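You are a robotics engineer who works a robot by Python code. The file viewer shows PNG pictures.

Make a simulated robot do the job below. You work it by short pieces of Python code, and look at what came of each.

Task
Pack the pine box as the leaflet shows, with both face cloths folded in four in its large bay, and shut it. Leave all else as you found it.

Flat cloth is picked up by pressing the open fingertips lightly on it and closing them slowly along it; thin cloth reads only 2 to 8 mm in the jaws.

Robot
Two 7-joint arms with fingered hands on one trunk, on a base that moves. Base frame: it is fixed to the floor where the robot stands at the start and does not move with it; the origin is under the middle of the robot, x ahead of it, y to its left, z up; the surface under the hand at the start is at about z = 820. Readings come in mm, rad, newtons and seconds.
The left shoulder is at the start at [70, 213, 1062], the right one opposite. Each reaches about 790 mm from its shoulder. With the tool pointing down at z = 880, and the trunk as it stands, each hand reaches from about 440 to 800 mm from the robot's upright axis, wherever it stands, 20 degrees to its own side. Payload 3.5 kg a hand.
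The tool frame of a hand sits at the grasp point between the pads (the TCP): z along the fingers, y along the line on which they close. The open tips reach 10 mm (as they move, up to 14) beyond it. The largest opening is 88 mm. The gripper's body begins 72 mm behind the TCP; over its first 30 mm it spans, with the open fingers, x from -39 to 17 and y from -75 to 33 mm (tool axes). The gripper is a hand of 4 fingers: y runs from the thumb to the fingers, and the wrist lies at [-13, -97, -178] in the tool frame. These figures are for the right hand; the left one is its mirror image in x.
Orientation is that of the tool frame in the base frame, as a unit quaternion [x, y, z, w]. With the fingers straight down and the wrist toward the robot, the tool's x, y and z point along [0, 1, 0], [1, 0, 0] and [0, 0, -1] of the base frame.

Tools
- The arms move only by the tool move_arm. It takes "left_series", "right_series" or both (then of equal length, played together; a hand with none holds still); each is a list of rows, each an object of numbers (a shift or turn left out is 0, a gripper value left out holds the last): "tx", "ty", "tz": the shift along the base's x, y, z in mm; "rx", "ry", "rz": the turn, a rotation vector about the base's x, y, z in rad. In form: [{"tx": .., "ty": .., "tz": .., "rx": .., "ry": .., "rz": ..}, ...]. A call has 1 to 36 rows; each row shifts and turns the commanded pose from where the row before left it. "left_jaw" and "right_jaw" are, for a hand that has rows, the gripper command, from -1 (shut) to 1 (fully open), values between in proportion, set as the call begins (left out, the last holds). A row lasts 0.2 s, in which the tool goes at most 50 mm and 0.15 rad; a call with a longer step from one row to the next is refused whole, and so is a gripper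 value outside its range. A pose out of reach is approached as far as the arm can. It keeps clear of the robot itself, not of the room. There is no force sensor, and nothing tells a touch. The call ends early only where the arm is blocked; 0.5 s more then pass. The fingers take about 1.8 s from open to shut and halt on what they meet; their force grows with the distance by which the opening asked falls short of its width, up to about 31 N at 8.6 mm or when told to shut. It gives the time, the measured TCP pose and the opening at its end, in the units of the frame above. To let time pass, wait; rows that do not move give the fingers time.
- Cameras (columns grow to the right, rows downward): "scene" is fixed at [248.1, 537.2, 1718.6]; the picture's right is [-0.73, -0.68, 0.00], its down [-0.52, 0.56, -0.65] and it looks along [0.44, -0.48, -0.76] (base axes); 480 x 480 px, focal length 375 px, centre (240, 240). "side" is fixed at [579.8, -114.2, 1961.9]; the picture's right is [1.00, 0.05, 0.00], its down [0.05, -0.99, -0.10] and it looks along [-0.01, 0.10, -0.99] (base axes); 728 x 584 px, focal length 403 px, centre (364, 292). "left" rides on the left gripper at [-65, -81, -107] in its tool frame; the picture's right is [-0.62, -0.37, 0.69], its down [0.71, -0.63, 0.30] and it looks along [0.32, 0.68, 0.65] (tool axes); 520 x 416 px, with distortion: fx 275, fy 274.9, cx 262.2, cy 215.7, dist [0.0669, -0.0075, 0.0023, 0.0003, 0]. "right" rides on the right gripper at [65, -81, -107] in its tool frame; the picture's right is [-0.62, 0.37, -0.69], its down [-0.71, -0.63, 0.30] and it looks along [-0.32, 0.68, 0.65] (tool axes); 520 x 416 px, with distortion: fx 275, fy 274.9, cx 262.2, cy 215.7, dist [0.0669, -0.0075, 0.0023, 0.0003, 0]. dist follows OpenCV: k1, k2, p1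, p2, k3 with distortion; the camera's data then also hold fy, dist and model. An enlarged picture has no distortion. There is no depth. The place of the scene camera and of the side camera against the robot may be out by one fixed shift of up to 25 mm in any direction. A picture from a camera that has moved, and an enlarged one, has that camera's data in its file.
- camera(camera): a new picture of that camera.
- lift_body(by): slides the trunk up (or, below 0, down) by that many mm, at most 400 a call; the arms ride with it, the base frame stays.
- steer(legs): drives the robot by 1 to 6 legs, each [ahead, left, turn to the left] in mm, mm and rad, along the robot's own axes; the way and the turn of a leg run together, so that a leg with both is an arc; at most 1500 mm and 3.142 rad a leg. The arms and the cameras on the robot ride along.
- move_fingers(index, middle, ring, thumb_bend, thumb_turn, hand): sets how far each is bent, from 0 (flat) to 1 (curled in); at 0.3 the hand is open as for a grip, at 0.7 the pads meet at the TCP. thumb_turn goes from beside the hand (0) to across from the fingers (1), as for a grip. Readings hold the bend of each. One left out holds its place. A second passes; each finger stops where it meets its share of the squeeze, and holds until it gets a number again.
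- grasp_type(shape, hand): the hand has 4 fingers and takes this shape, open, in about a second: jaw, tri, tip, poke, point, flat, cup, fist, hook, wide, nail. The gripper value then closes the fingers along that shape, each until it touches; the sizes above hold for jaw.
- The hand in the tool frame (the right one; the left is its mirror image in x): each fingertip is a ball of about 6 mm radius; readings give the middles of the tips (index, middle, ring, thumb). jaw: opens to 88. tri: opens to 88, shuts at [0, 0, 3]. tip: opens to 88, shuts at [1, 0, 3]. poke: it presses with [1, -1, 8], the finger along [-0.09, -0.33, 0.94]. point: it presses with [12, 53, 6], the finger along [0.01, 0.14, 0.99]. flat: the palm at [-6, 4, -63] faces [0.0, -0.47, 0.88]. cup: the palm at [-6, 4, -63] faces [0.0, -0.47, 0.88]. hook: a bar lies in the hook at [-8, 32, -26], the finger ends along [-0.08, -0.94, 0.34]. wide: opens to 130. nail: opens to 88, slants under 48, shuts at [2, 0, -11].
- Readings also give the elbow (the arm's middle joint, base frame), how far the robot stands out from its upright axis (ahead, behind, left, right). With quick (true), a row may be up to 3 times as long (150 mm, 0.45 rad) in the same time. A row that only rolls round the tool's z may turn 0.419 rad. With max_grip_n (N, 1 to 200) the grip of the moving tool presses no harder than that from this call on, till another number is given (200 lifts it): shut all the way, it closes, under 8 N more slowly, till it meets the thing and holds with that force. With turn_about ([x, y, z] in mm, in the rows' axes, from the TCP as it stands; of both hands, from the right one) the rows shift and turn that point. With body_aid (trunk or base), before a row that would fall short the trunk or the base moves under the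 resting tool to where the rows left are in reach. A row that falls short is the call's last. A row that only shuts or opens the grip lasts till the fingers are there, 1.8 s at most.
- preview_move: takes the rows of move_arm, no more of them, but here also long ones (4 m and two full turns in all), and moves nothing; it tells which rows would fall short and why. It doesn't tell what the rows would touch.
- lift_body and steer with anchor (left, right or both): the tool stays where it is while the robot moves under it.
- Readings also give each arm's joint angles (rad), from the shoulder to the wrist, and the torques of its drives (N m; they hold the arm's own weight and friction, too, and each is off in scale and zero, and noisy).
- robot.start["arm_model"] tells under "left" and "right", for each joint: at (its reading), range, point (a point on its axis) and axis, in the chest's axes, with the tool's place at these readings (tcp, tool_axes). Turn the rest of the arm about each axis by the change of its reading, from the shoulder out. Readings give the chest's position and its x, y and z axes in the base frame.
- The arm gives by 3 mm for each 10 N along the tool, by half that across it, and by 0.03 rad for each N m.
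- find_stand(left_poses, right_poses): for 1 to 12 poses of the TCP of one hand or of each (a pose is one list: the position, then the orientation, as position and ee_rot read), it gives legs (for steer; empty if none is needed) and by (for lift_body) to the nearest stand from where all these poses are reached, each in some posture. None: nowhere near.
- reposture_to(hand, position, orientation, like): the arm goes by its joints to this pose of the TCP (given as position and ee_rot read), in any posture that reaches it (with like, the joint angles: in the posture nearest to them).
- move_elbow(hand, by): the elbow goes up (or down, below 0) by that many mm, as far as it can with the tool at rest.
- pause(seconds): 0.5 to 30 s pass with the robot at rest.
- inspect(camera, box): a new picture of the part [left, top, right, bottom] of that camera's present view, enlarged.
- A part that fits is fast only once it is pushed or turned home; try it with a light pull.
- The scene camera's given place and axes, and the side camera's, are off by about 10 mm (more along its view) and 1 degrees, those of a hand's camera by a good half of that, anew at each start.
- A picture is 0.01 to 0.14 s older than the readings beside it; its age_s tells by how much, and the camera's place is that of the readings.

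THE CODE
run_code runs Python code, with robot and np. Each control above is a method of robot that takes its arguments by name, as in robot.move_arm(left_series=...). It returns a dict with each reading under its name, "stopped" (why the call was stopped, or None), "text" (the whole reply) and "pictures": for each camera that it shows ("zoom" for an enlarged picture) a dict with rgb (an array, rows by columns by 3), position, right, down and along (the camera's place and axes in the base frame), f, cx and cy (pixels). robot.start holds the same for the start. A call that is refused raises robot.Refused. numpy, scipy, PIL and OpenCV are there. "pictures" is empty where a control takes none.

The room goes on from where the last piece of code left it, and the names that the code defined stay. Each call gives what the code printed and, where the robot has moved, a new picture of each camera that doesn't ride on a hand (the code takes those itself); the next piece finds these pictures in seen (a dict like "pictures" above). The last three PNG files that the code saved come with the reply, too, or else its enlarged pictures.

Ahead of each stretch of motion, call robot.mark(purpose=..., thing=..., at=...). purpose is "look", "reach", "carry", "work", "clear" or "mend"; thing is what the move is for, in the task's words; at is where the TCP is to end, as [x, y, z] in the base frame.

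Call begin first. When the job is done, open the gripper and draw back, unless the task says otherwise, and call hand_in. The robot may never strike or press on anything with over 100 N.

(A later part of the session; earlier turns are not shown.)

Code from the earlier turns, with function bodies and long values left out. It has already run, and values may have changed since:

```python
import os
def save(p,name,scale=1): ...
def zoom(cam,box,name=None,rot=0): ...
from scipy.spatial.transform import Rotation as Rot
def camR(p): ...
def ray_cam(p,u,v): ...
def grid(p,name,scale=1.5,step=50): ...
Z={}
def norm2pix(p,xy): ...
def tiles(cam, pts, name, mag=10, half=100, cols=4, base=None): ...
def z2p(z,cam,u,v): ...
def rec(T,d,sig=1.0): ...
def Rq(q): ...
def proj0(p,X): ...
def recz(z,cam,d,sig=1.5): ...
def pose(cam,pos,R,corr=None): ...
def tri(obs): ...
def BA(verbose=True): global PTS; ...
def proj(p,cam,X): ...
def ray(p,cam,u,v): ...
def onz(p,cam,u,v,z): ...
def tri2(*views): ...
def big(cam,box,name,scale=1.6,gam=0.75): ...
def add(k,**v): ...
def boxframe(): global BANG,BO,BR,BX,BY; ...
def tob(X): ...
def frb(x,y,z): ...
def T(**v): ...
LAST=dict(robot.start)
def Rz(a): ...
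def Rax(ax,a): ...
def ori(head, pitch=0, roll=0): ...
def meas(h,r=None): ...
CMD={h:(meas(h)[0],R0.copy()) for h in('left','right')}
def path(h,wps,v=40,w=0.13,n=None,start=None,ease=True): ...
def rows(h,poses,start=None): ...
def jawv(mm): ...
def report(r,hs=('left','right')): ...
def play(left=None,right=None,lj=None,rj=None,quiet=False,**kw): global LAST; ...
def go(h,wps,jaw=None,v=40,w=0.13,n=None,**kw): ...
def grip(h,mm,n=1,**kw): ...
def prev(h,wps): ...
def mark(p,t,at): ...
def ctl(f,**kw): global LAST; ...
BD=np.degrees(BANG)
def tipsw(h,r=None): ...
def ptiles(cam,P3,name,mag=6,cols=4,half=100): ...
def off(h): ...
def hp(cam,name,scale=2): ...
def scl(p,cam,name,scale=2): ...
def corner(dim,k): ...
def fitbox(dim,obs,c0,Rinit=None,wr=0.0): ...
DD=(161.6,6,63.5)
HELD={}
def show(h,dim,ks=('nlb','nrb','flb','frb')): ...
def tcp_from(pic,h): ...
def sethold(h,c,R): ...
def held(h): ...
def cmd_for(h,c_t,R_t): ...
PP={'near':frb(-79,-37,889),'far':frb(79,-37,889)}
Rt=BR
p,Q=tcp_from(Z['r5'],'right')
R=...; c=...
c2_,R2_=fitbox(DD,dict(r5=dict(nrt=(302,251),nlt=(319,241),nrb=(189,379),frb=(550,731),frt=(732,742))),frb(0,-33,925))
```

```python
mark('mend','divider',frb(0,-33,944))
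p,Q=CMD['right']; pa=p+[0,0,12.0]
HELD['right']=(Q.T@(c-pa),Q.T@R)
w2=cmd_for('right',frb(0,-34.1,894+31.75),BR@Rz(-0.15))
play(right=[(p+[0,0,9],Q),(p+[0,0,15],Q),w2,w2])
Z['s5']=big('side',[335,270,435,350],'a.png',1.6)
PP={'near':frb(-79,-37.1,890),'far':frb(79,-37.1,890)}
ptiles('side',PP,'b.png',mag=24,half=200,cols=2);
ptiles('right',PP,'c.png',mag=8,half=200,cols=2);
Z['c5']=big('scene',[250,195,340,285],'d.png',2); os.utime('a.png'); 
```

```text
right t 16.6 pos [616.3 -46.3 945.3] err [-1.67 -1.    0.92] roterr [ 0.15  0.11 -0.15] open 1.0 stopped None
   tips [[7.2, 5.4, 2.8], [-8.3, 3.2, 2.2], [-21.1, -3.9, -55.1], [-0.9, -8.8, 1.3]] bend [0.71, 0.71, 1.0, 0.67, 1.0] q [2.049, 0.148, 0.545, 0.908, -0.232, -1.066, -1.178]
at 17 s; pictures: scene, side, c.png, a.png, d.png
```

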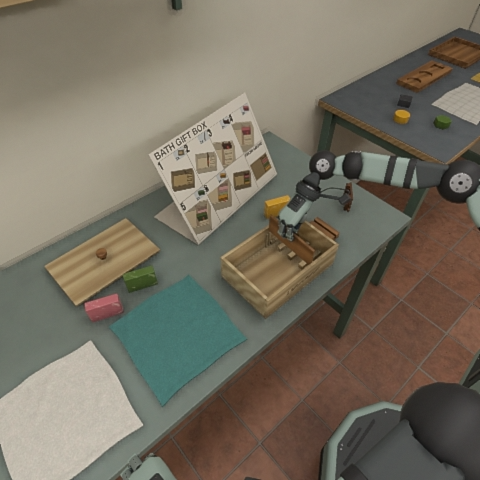

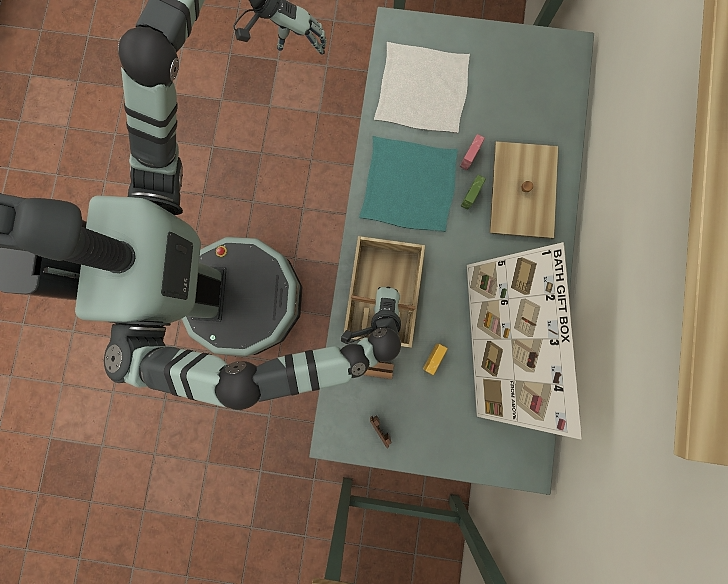

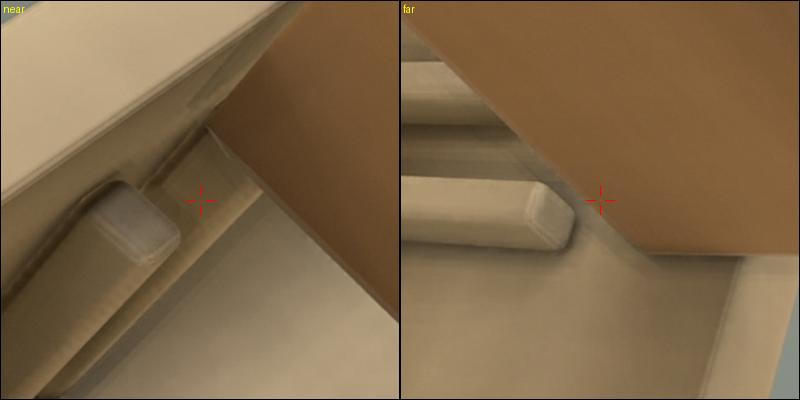

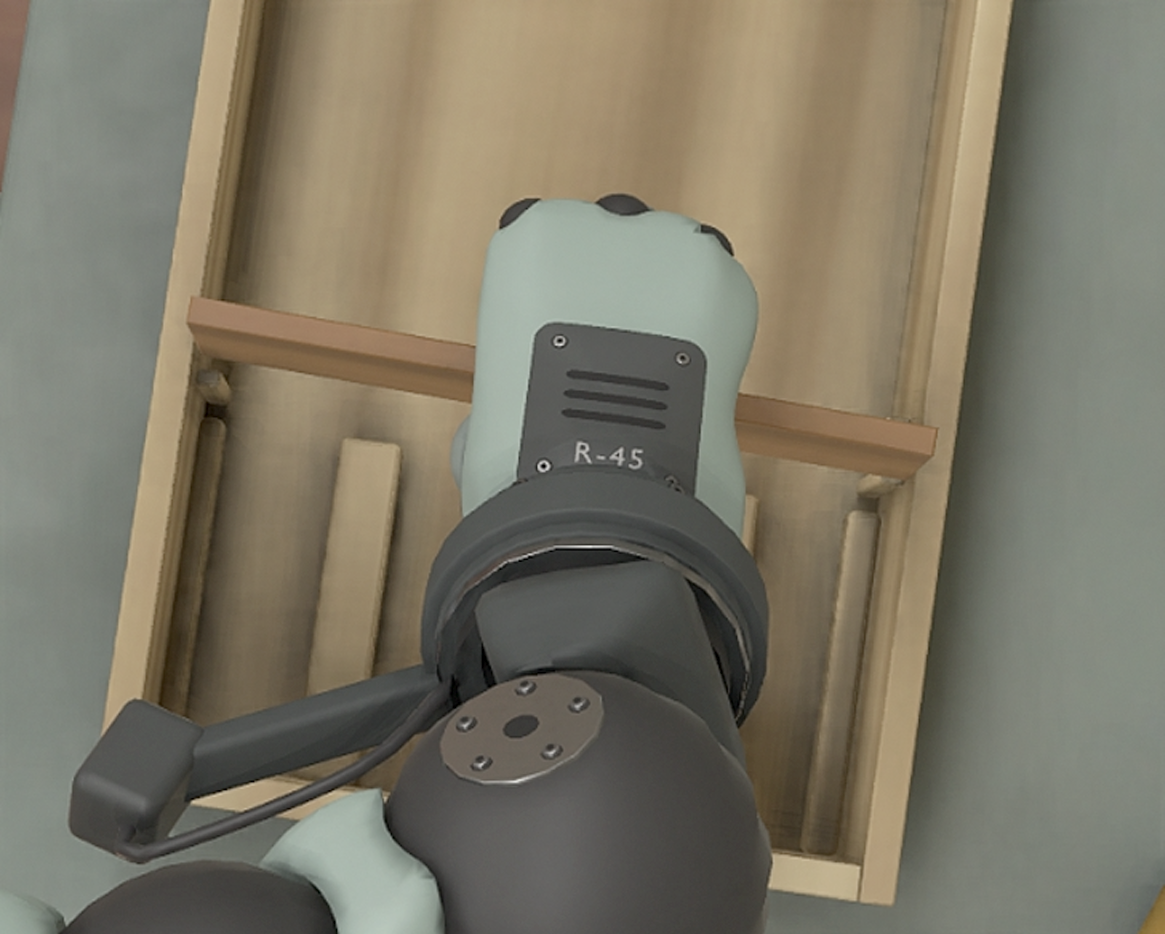

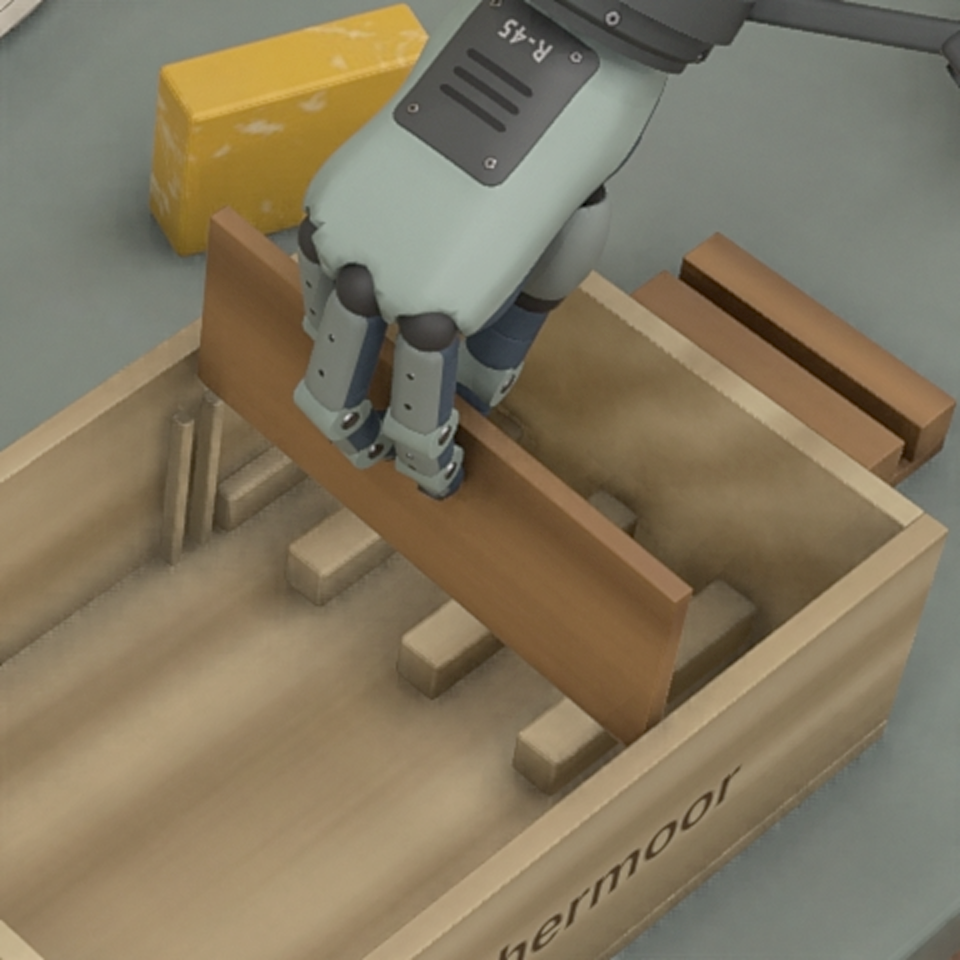

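```python
def divside(z):
    # edges of the brown top face in the side zoom, at two columns
    im=z['rgb'].astype(float); out=[]
    for u in(240,440,790,880):
        col=im[230:560,u-6:u+7].mean(1); red=(col[:,0]-col[:,1])/col[:,0]
        idx=np.where(red>0.22)[0]; out.append((230+idx.min(),230+idx.max()) if len(idx) else None)
    return out
print(divside(Z['s5']))
r=ctl('pause',seconds=1.0); report(r,['right'])
Z['s6']=big('side',[335,270,435,350],'a.png',1.6); print(divside(Z['s6']))
```

```text
[(np.int64(332), np.int64(346)), (np.int64(367), np.int64(368)), (np.int64(428), np.int64(431)), (np.int64(445), np.int64(447))]
right t 17.6 pos [615.9 -46.5 945.5] err [-2.07 -1.2   1.12] roterr [ 0.15  0.11 -0.15] open 0.7 stopped None
   tips [[9.6, 1.2, 2.6], [-7.6, 6.7, 3.7], [-21.1, -3.9, -55.1], [-3.6, -8.1, 2.4]] bend [0.71, 0.7, 1.0, 0.67, 1.0] q [2.049, 0.148, 0.545, 0.908, -0.234, -1.066, -1.178]
[(np.int64(437), np.int64(473)), (np.int64(406), np.int64(440)), (np.int64(354), np.int64(386)), (np.int64(341), np.int64(344))]
at 18 s; pictures: scene, side, a.png
```

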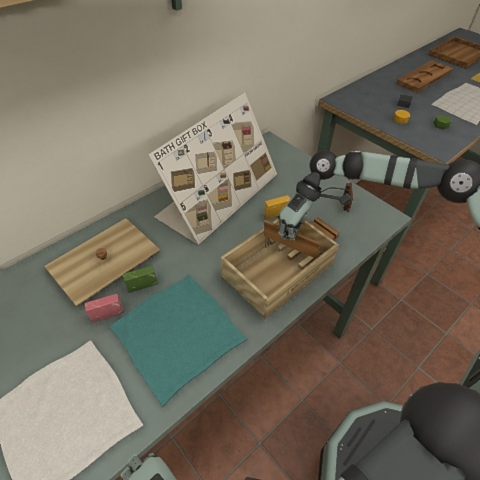

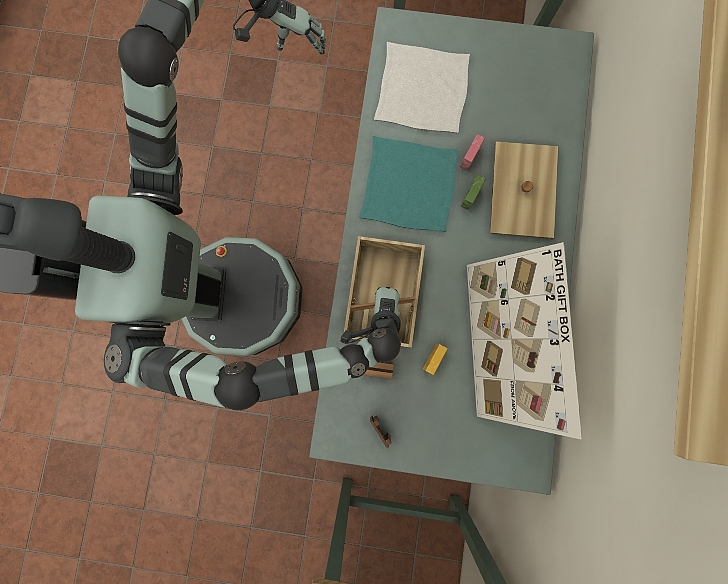

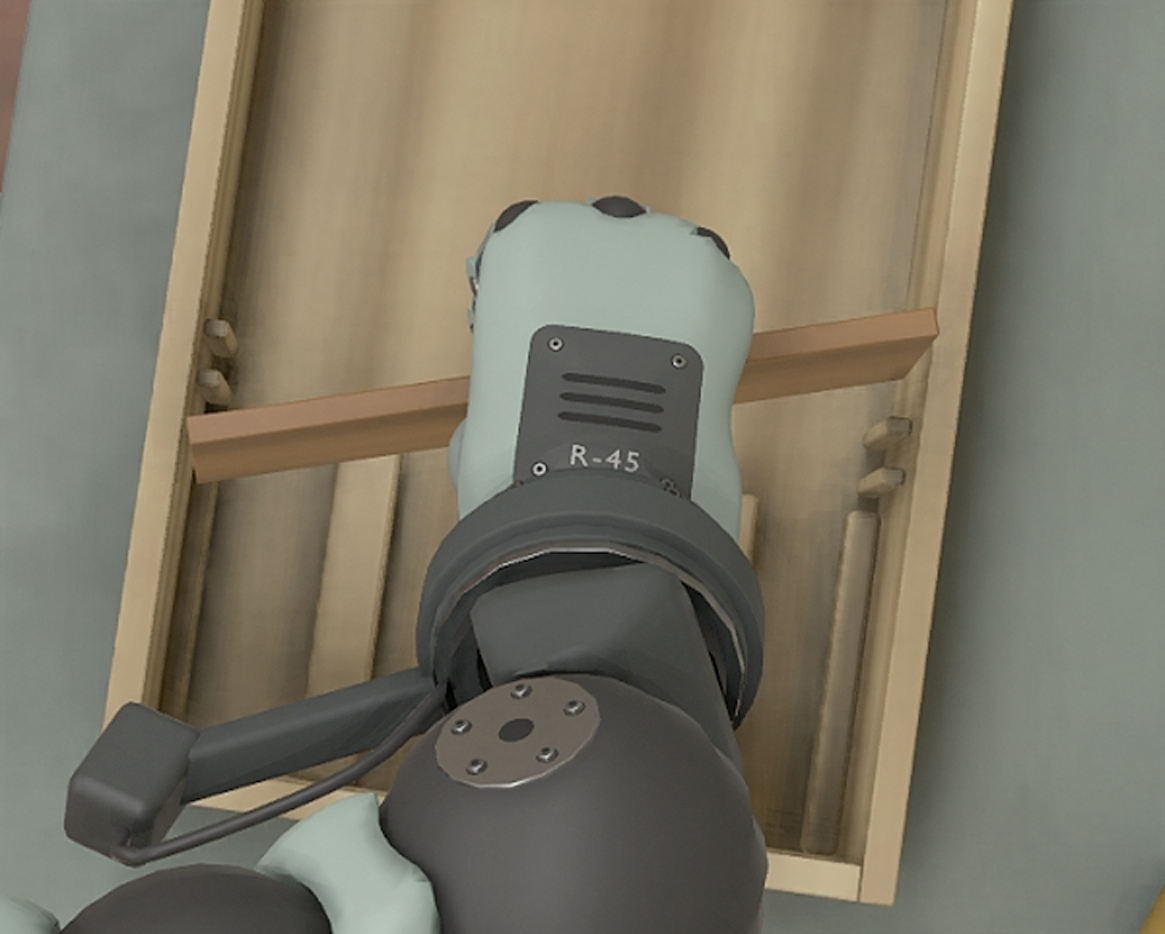

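```python
mark('mend','divider',CMD['right'][0])
r=ctl('move_fingers',hand='right',index=0.70,middle=0.70,thumb_bend=0.68); report(r,['right'])
Z['s6']=big('side',[335,270,435,350],'a.png',1.6)
Z['r5']=hp('right','b.png')
```

```text
right t 18.8 pos [616.  -46.4 945.6] err [-1.97 -1.1   1.22] roterr [ 0.15  0.11 -0.15] open 2.7 stopped None
   tips [[8.8, 4.4, 2.2], [-9.8, 7.4, 3.2], [-21.1, -3.9, -55.1], [0.0, -10.9, 4.5]] bend [0.7, 0.69, 1.0, 0.69, 1.0] q [2.049, 0.148, 0.545, 0.908, -0.234, -1.066, -1.178]
at 19 s; pictures: scene, side, a.png, b.png
```

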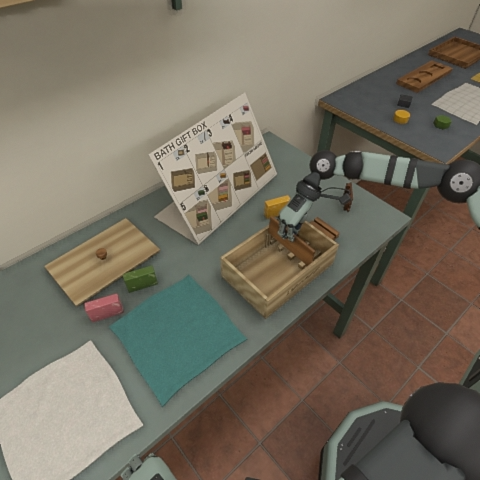

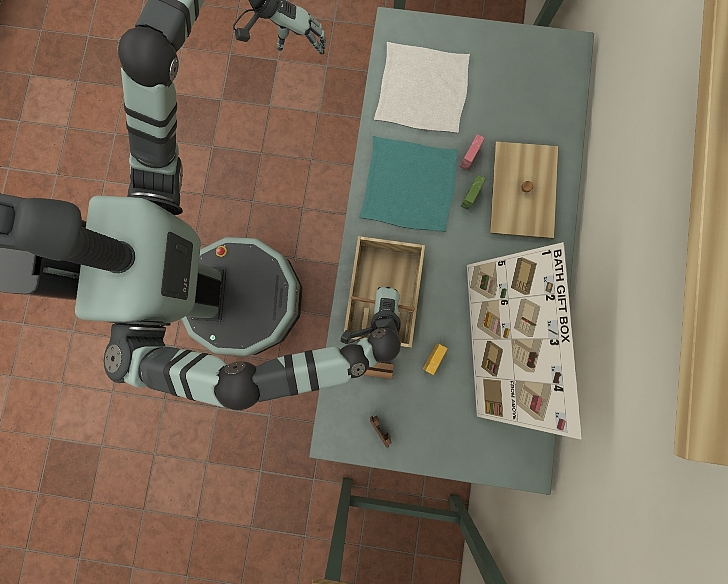

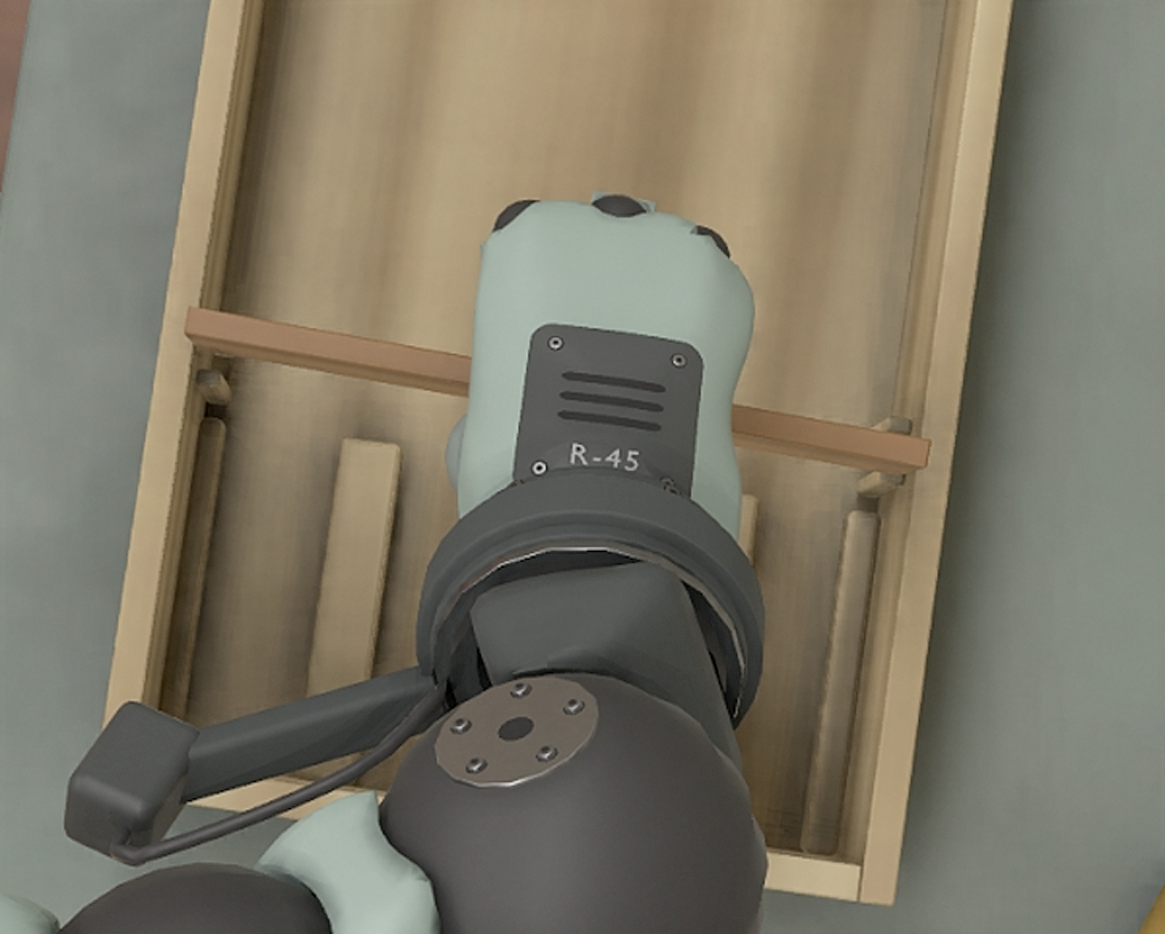

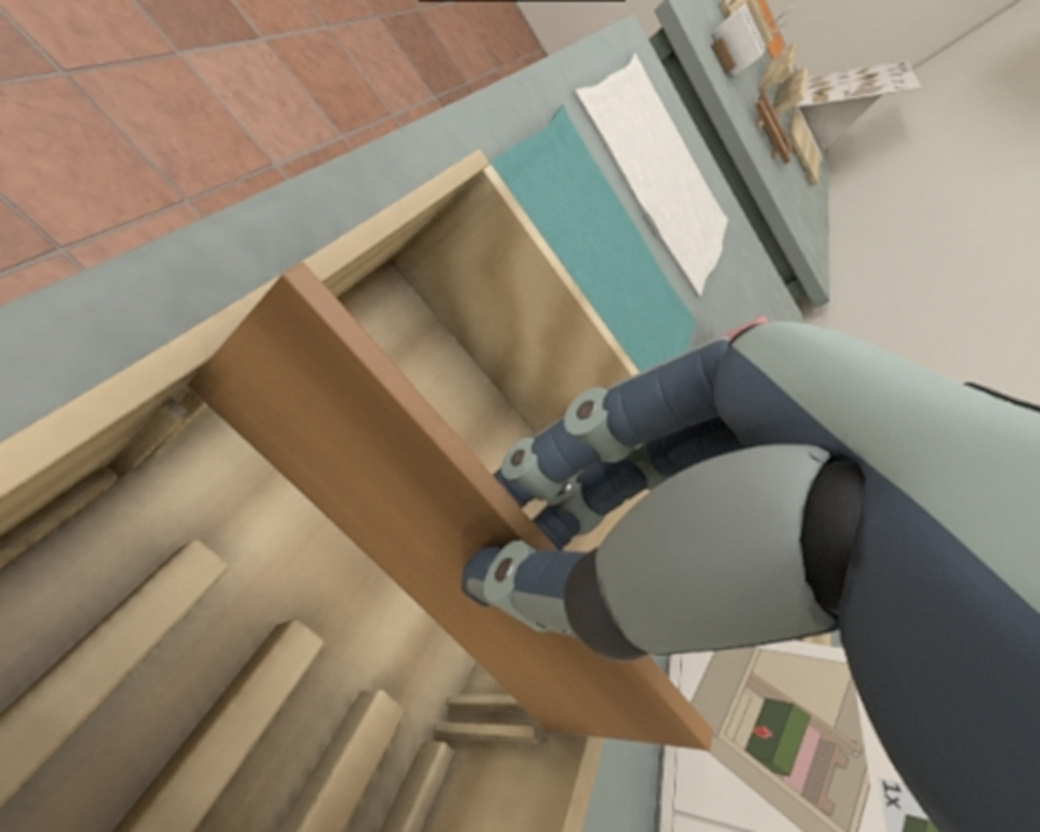

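```python
Z['c5']=big('scene',[250,195,340,285],'a.png',2)
ptiles('side',PP,'b.png',mag=24,half=200,cols=2);
ptiles('right',PP,'c.png',mag=8,half=200,cols=2);
```

```text
at 19 s; pictures: a.png, b.png, c.png
```

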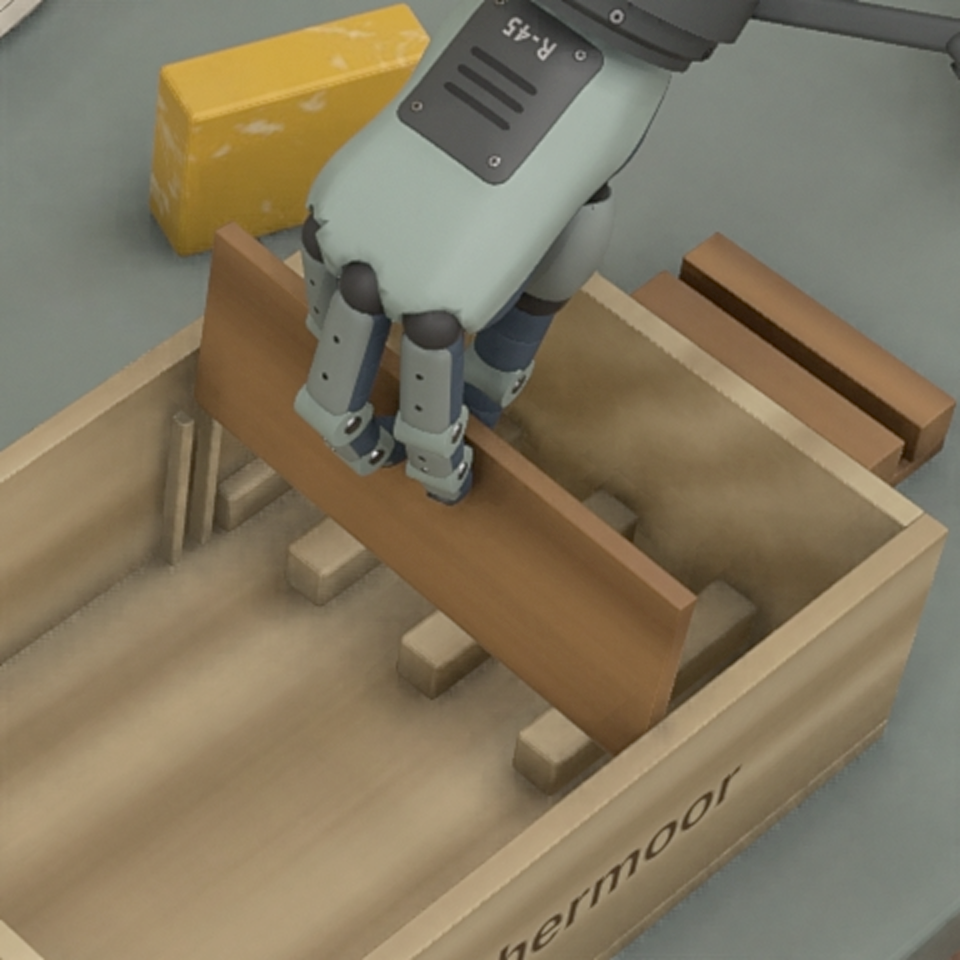

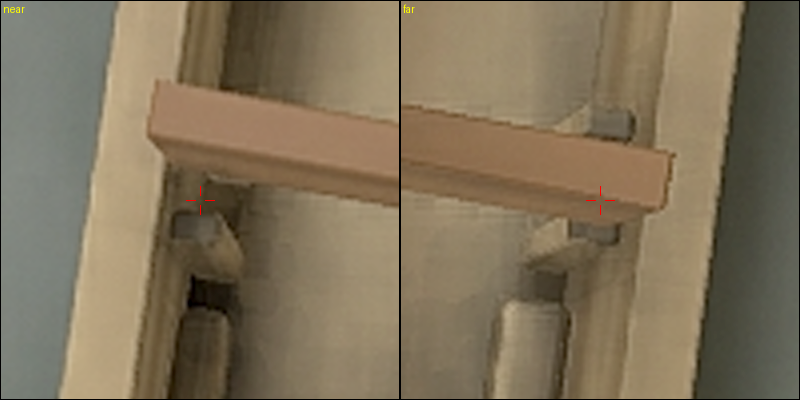

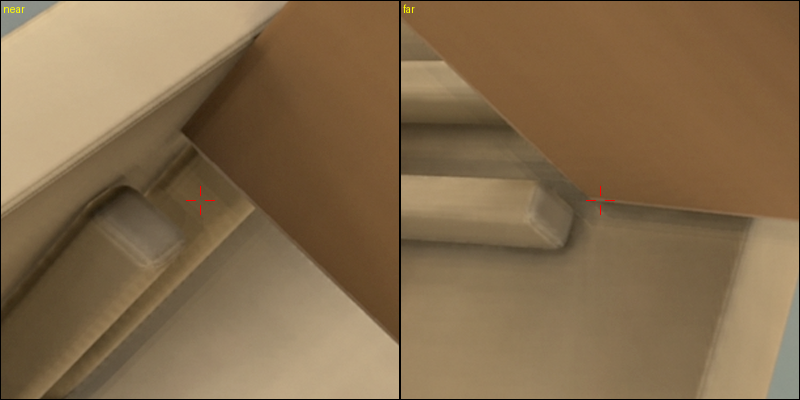

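```python
c,R=fitbox(DD,dict(s6=dict(nlt=(188,307),nrt=(184,335),flt=(931,440),frt=(927,469),nrb=(197,349),frb=(905,475)),
 c5=dict(flt=(217,231),frt=(233,221),nlt=(682,611),nrt=(698,598),flb=(194,395))),frb(0,-33,925))
print([tob(c+R@corner(DD,k)).round(1).tolist() for k in('nlb','nrb','flb','frb')])
c2_,R2_=fitbox(DD,dict(r5=dict(nrt=(283,275),nlt=(301,264),nrb=(189,386),frb=(550,730),frt=(710,750))),frb(0,-33,925))
print([tob(c2_+R2_@corner(DD,k)).round(1).tolist() for k in('nlb','nrb','flb','frb')])
print(CMD['right'][0])
```

```text
centre [617.68 -47.6  922.06] box [ -1.03 -34.71 922.06] rot(box axes,deg) [ 1.73 -0.23 -1.9 ] res [0.43 0.2  0.31 0.63 0.79 1.77 0.43 0.6  0.77 0.45 0.68]
[[-81.5, -28.1, 890.1], [-81.7, -34.1, 889.9], [80.0, -33.4, 890.7], [79.8, -39.4, 890.5]]
centre [616.59 -46.04 920.3 ] box [ -2.24 -33.24 920.3 ] rot(box axes,deg) [ 2.79 -0.79 -1.31] res [0.23 0.2  0.15 0.22 0.18]
[[-82.5, -26.8, 887.7], [-82.6, -32.8, 887.4], [79.1, -30.6, 889.8], [78.9, -36.6, 889.5]]
[617.97 -45.3  944.38]
at 19 s; pictures: none, as the robot has not moved
```

```python
sethold('right',c,R)
p,Q=CMD['right']
w2=cmd_for('right',frb(-0.1,-34.1,893.3+31.75),BR)
play(right=[(p+[0,0,3],Q),w2,w2])
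Z['s6']=big('side',[335,270,435,350],'a.png',1.6)
Z['c5']=big('scene',[250,195,340,285],'b.png',2)
ptiles('side',PP,'c.png',mag=24,half=200,cols=2);
```

```text
right t 19.9 pos [616.1 -45.2 947.7] err [-2.91 -1.11  0.41] roterr [-0.2  -0.1   0.13] open 3.8 stopped None
   tips [[8.0, 7.3, 3.4], [-10.7, 7.4, 3.2], [-21.1, -3.9, -55.1], [-1.0, -9.8, 2.7]] bend [0.67, 0.69, 1.0, 0.68, 1.0] q [2.033, 0.113, 0.541, 0.836, -0.23, -1.136, -1.189]
at 20 s; pictures: scene, side, a.png, b.png, c.png
```

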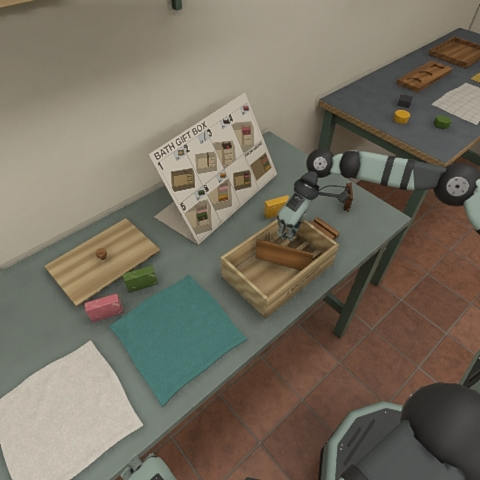

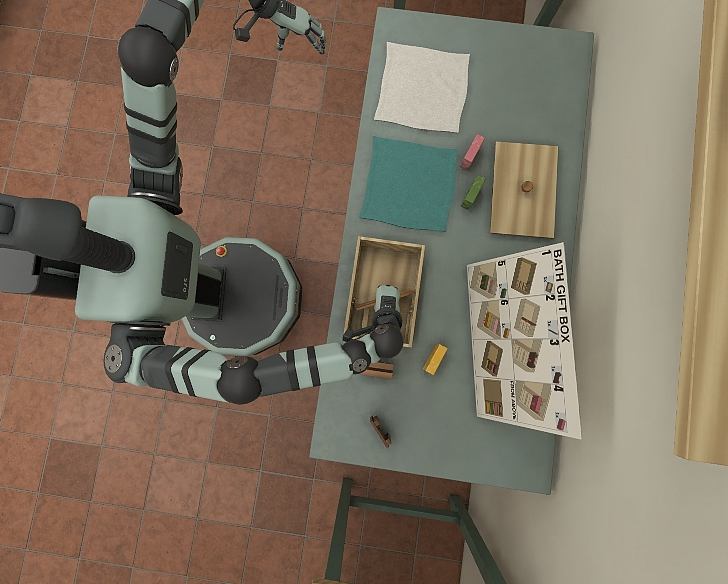

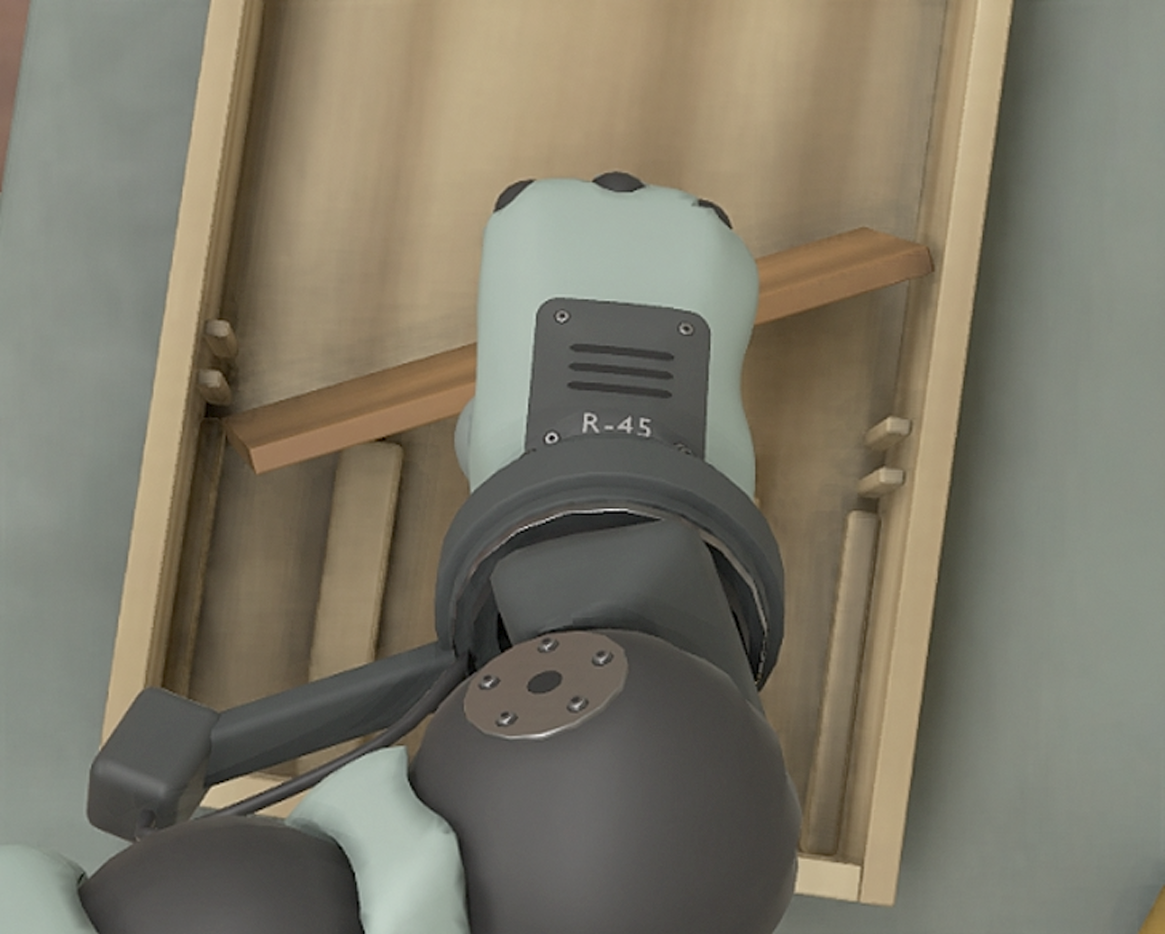

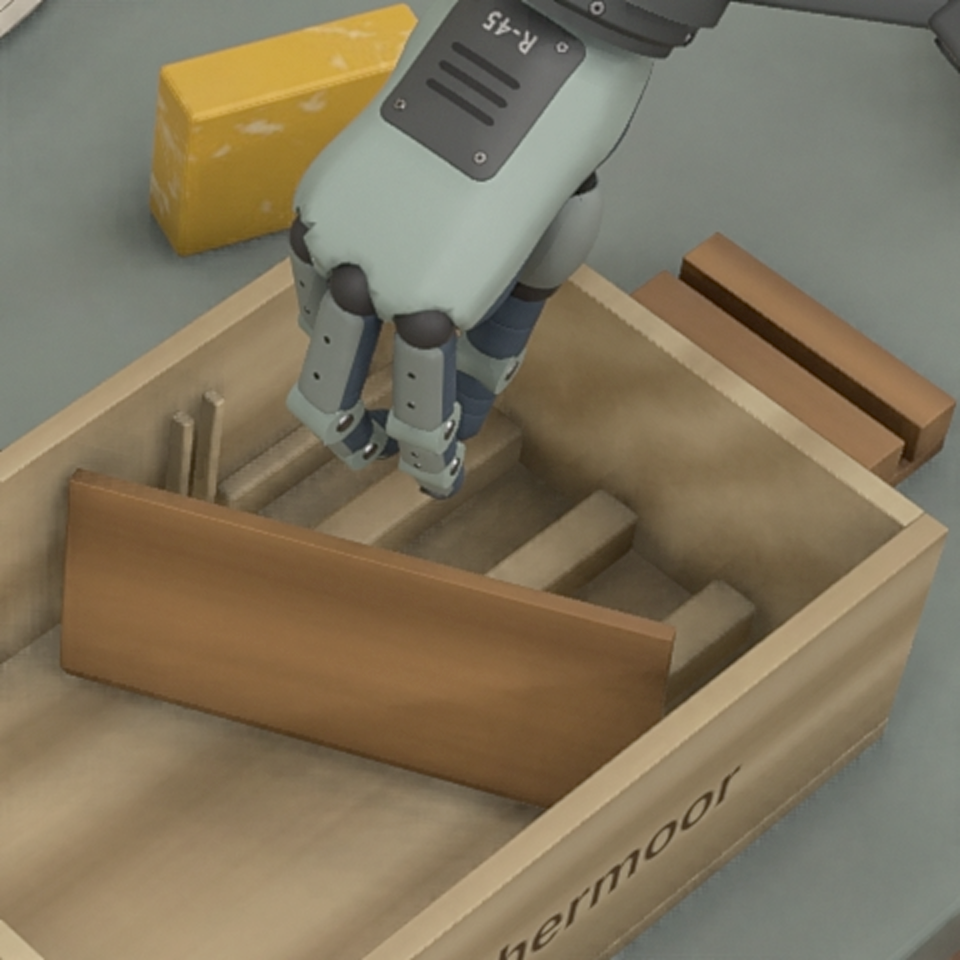

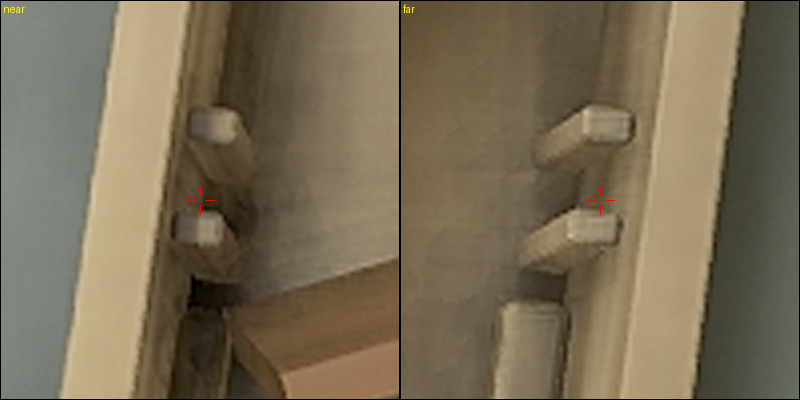

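```python
c,R=fitbox(DD,dict(s6=dict(nlt=(246,448),nrt=(257,474),flt=(926,246),frt=(934,270),nlb=(222,420),flb=(863,227)),
 c5=dict(flt=(71,484),frt=(76,470),nlt=(671,639),nrt=(675,625),flb=(62,668))),frb(0,-20,865))
print([(k,tob(c+R@corner(DD,k)).round(1).tolist()) for k in('nlb','nrb','flb','frb','nlt','flt')])
Z['r5']=hp('right','a.png')
z=big('right',[215,165,385,320],'c.png',2)
z=big('left',[300,0,520,180],'b.png',1.5)
```

```text
centre [622.58 -32.51 867.38] box [  2.6  -19.26 867.38] rot(box axes,deg) [10.15  7.5  24.73] res [1.24 0.42 0.39 0.24 0.21 0.56 0.43 0.82 0.38 0.28 0.34]
[('nlb', [-76.5, -46.5, 844.1]), ('nrb', [-74.1, -51.9, 842.9]), ('flb', [68.9, 22.4, 829.8]), ('frb', [71.4, 17.0, 828.7]), ('nlt', [-66.2, -55.6, 906.1]), ('flt', [79.3, 13.3, 891.8])]
at 20 s; pictures: a.png, c.png, b.png
```

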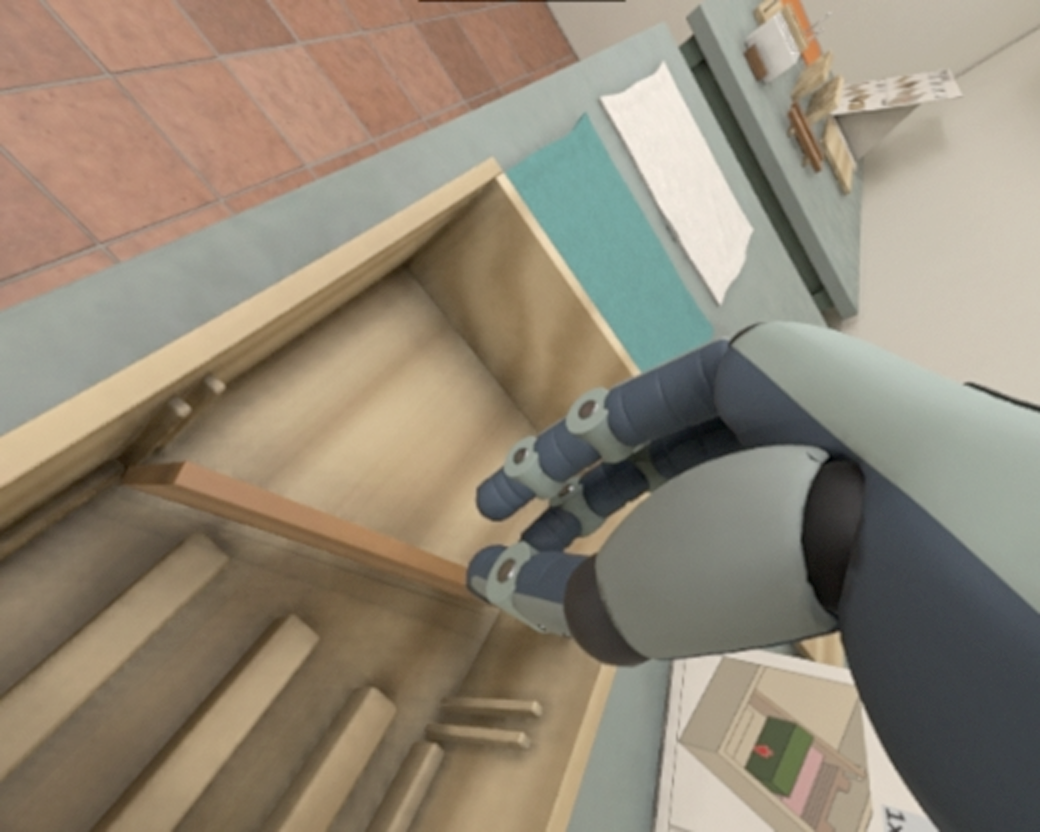

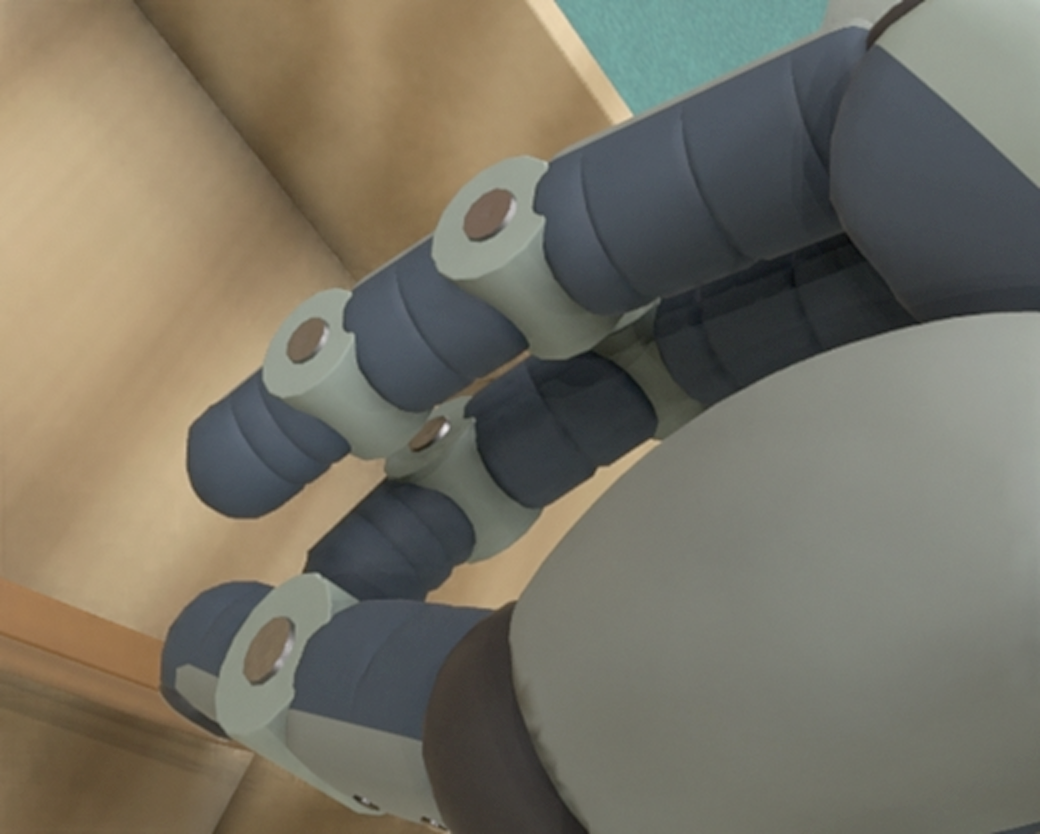

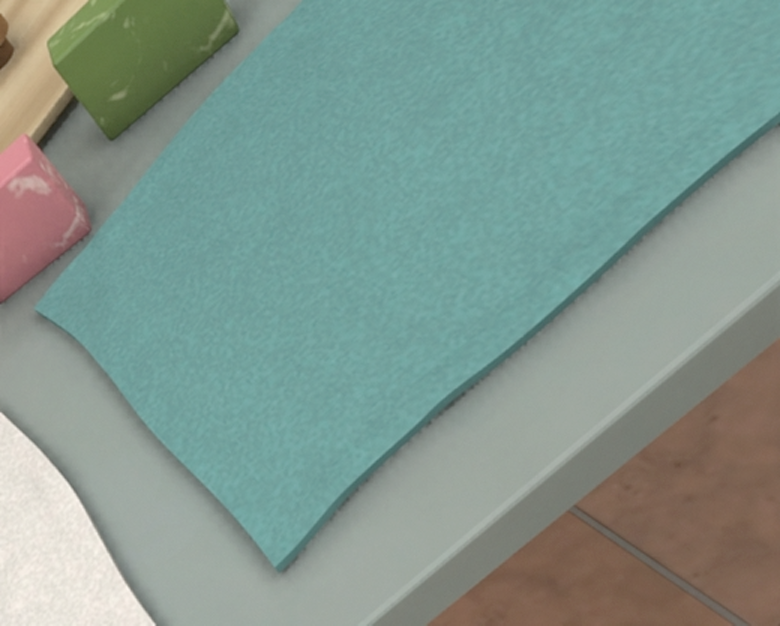

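```python
def q(R): return Rot.from_matrix(R).as_quat().tolist()
def P7(p,R): return [float(x) for x in p]+q(R)
cD,RD=c.copy(),R.copy()
Qg=np.c_[np.cross(RD[:,1],-RD[:,2]),RD[:,1],-RD[:,2]]
pg=cD+RD@[0,0,31.75-19]
print(pg,Qg)
prev('right',[(pg+RD@[0,0,40],Qg),(pg,Qg)])
Rp=[P7(pg,Qg),P7(pg+RD@[0,0,40],Qg),P7(frb(0,-34,945),ori(90+BD)),P7(frb(0,-34,875),ori(90+BD)),P7((630,-387,875),ori(36.3)),P7(frb(57,-85,970),ori(BD)),P7((770,-184,872),ori(-25)),P7((770,-184,970),ori(-25)),P7(frb(-62,-85,890),ori(BD))]
Lp=[P7((851,405,868),ori(-25)),P7((851,405,940),ori(-25)),P7((858,287,868),ori(-25)),P7(frb(24,-85,970),ori(BD)),P7(frb(24,-85,880),ori(BD)),P7(frb(-19,-85,880),ori(BD)),P7(frb(-19,-85,970),ori(BD))]
print(robot.find_stand(right_poses=Rp)['text'])
print(robot.find_stand(left_poses=Lp)['text'])
print(robot.find_stand(left_poses=Lp,right_poses=Rp)['text'])
```

```text
[624.51 -34.49 879.82] [[-0.93 -0.33 -0.15]
 [-0.35  0.92  0.16]
 [ 0.09  0.2  -0.98]]
right hand would fall short: row 1, 2 (row 1: the arm is stretched; short by 19.0 mm and 0.262 rad; no clear posture reaches the last pose from here; it does with the base 100.0 mm ahead and 0.0 to the left; it does with the tool turned by [0.175, -0.489, -0.105] rad about the base axes; with body_aid the robot looks for a place from which the rows are in reach)
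right fingertips at the last pose, as now bent (base frame): [[613.0, -33.0, 879.0], [630.0, -26.0, 879.0], [652.0, -41.0, 932.0], [627.0, -44.0, 876.0]]
legs: [[150.0, 75.0, 0.0]]
by: 0.0
legs: [[225.0, 75.0, 0.0], [0.0, 0.0, -0.262]]
by: 0.0
legs: [[225.0, 75.0, 0.0], [0.0, 0.0, -0.262]]
by: 100.0
at 20 s; pictures: scene, side
```

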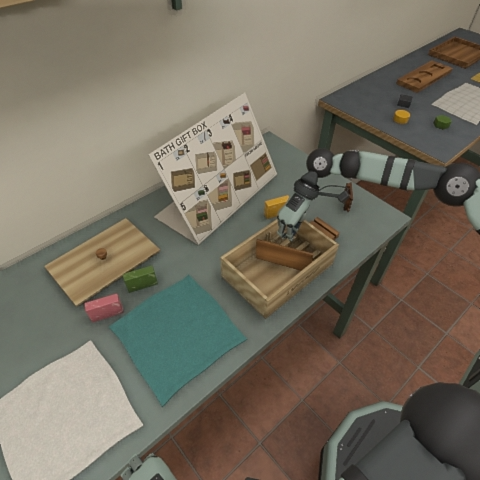

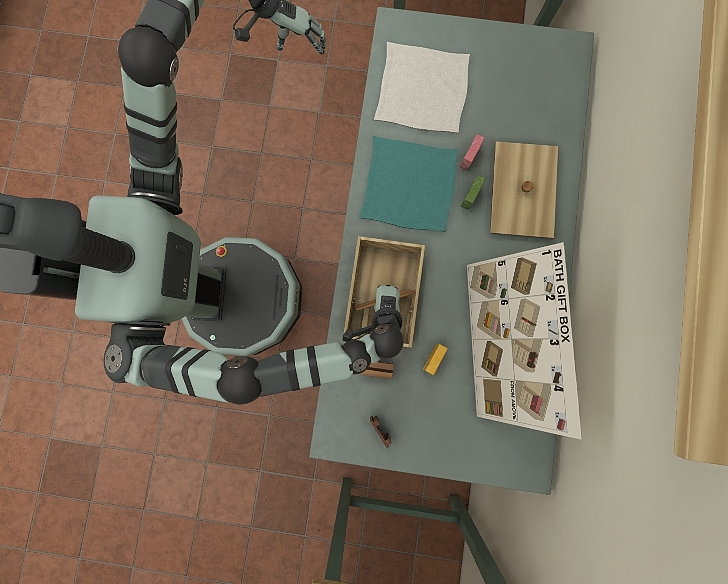

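```python
AM=robot.start['arm_model']
def hat(a): return np.array([[0,-a[2],a[1]],[a[2],0,-a[0]],[-a[1],a[0],0]])
KM={}
for h in AM:
    m=AM[h]; ax=np.array(m['axis']); ax/=np.linalg.norm(ax,axis=1)[:,None]
    KM[h]=dict(at=np.array(m['at']),rg=np.array(m['range']),pt=np.array(m['point']),ax=ax,K=[hat(a) for a in ax],tcp=np.array(m['tcp']),R=Rot.from_matrix(np.array(m['tool_axes']).T).as_matrix())
def fk(h,qq,full=False):
    m=KM[h]; R=np.eye(3); t=np.zeros(3); P=[];A=[]
    for i in range(7):
        P.append(R@m['pt'][i]+t); A.append(R@m['ax'][i])
        d=qq[i]-m['at'][i]; K=m['K'][i]; Ri=np.eye(3)+np.sin(d)*K+(1-np.cos(d))*K@K
        t=t+R@(m['pt'][i]-Ri@m['pt'][i]); R=R@Ri
    p=R@m['tcp']+t; Q=R@m['R']
    return (p,Q,np.array(P),np.array(A)) if full else (p,Q)
def tochest(base,p,Q):
    Rb=Rz(base[2]); o=np.array([base[0],base[1],base[3]])+Rb@[5.8,0.7,0]
    return Rb.T@(np.array(p,float)-o),Rb.T@Q
def ik(h,p,Q,q0,it=60,null=0.05):
    m=KM[h]; qq=np.array(q0,float); lo,hi=m['rg'][:,0]+0.03,m['rg'][:,1]-0.03; mid=(lo+hi)/2; half=(hi-lo)/2
    for k in range(it):
        pp,QQ,P,A=fk(h,qq,True); e=np.r_[(p-pp)/300,Rot.from_matrix(Q@QQ.T).as_rotvec()]
        J=np.vstack([np.cross(A,pp-P).T/300,A.T]); Ji=J.T@np.linalg.inv(J@J.T+0.002*np.eye(6))
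        g=-((qq-mid)/half)**5*null*(k<it-15)
        dq=Ji@e+(np.eye(7)-Ji@J)@g*4; dq*=min(1,0.3/max(1e-9,np.abs(dq).max())); qq=np.clip(qq+dq,lo,hi)
    pp,QQ,P,A=fk(h,qq,True)
    return qq,np.linalg.norm(p-pp)+300*np.linalg.norm(Rot.from_matrix(Q@QQ.T).as_rotvec()),P
def chain(h,base,poses,q0=None,verbose=False):
    qq=LAST[h+'_joint angles'] if q0 is None else q0; out=[]
    for p,Q in poses:
        qq,e,P=ik(h,*tochest(base,p,Q),qq); m=KM[h]; mg=np.minimum(qq-m['rg'][:,0],m['rg'][:,1]-qq); mg[3]=min(qq[3]-0.45,mg[3])
        out.append((e,mg.min(),int(mg.argmin())))
        if verbose: print(np.round(p),'err %.1f'%e,qq,'margin %.2f j%d'%(mg.min(),mg.argmin()+1),'elbow',P[3].round())
    return out
print(fk('right',LAST['right_joint angles'])[0]+[2.6,0.8,1062.1],LAST['right_position'])
RP=[(np.array(x[:3]),Rq(x[3:])) for x in Rp]; LP=[(np.array(x[:3]),Rq(x[3:])) for x in Lp]
for base in [(130,0,0,1062),(150,50,0,1062),(170,50,-5,1062),(170,50,-5,1130),(190,40,-5,1130),(200,75,-10,1130),(170,0,0,1130),(200,0,0,1130),(200,0,-5,1200)]:
    a=chain('right',base,RP); b=chain('left',base,LP)
    print(base,'R',' '.join('%.2f/j%d%s'%(m,j+1,'!' if e>2 else '') for e,m,j in a),'| L',' '.join('%.2f/j%d%s'%(m,j+1,'!' if e>2 else '') for e,m,j in b))
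```

```text
[614.32 -45.26 952.38] [616.1, -45.2, 947.7]
(130, 0, 0, 1062) R 0.67/j2 0.69/j2 0.57/j1 0.76/j1 0.59/j1 0.46/j5 0.56/j5 0.52/j5 0.17/j4 | L -0.06/j4! -0.06/j4! 0.02/j4 0.20/j2 0.19/j2 0.19/j2 0.23/j2
(150, 50, 0, 1062) R 0.76/j2 0.78/j2 0.45/j1 0.65/j1 0.20/j1 0.45/j5 0.59/j5 0.53/j5 0.03/j4! | L 0.08/j4 0.09/j4 0.42/j4 0.04/j2 0.03/j2 0.03/j2 0.08/j2
(170, 50, -5, 1062) R 0.68/j2 0.71/j2 0.51/j1 0.66/j4 0.58/j1 0.44/j5 0.57/j5 0.52/j5 0.03/j4! | L 0.38/j4 0.37/j4 0.61/j2 0.14/j2 0.11/j2 0.09/j2 0.15/j2
(170, 50, -5, 1130) R 0.63/j2 0.66/j2 0.63/j1 0.69/j4 0.53/j1 0.50/j4 0.62/j5 0.56/j5 0.05/j4 | L 0.32/j4 0.41/j4 0.64/j2 0.12/j2 0.09/j2 0.05/j2 0.11/j2
(190, 40, -5, 1130) R 0.63/j2 0.67/j2 0.57/j4 0.61/j4 0.52/j1 0.43/j4 0.60/j5 0.54/j5 0.03/j4! | L 0.47/j4 0.55/j4 0.65/j2 0.14/j2 0.10/j2 0.05/j2 0.12/j2
(200, 75, -10, 1130) R 0.60/j2 0.63/j2 0.61/j4 0.64/j4 0.60/j1 0.44/j4 0.62/j5 0.56/j5 0.03/j4! | L 0.70/j5 0.71/j5 0.64/j2 0.11/j2 0.06/j2 0.03/j2! 0.08/j2
(170, 0, 0, 1130) R 0.65/j2 0.69/j2 0.60/j4 0.63/j4 0.65/j1 0.47/j4 0.59/j5 0.54/j5 0.05/j4 | L 0.01/j4 0.15/j4 0.47/j4 0.19/j2 0.15/j2 0.11/j2 0.18/j2
(200, 0, 0, 1130) R 0.67/j2 0.72/j2 0.47/j4 0.51/j4 0.58/j5 0.35/j4 0.58/j5 0.52/j5 0.03/j4! | L 0.23/j4 0.35/j4 0.66/j2 0.18/j2 0.12/j2 0.07/j2 0.16/j2
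(200, 0, -5, 1200) R 0.54/j2 0.58/j2 0.59/j4 0.68/j4 0.72/j4 0.45/j4 0.56/j2 0.54/j5 0.14/j4 | L 0.20/j4 0.42/j4 0.65/j4 0.19/j2 0.17/j2 0.09/j2 0.14/j2
at 20 s; pictures: none, as the robot has not moved
```

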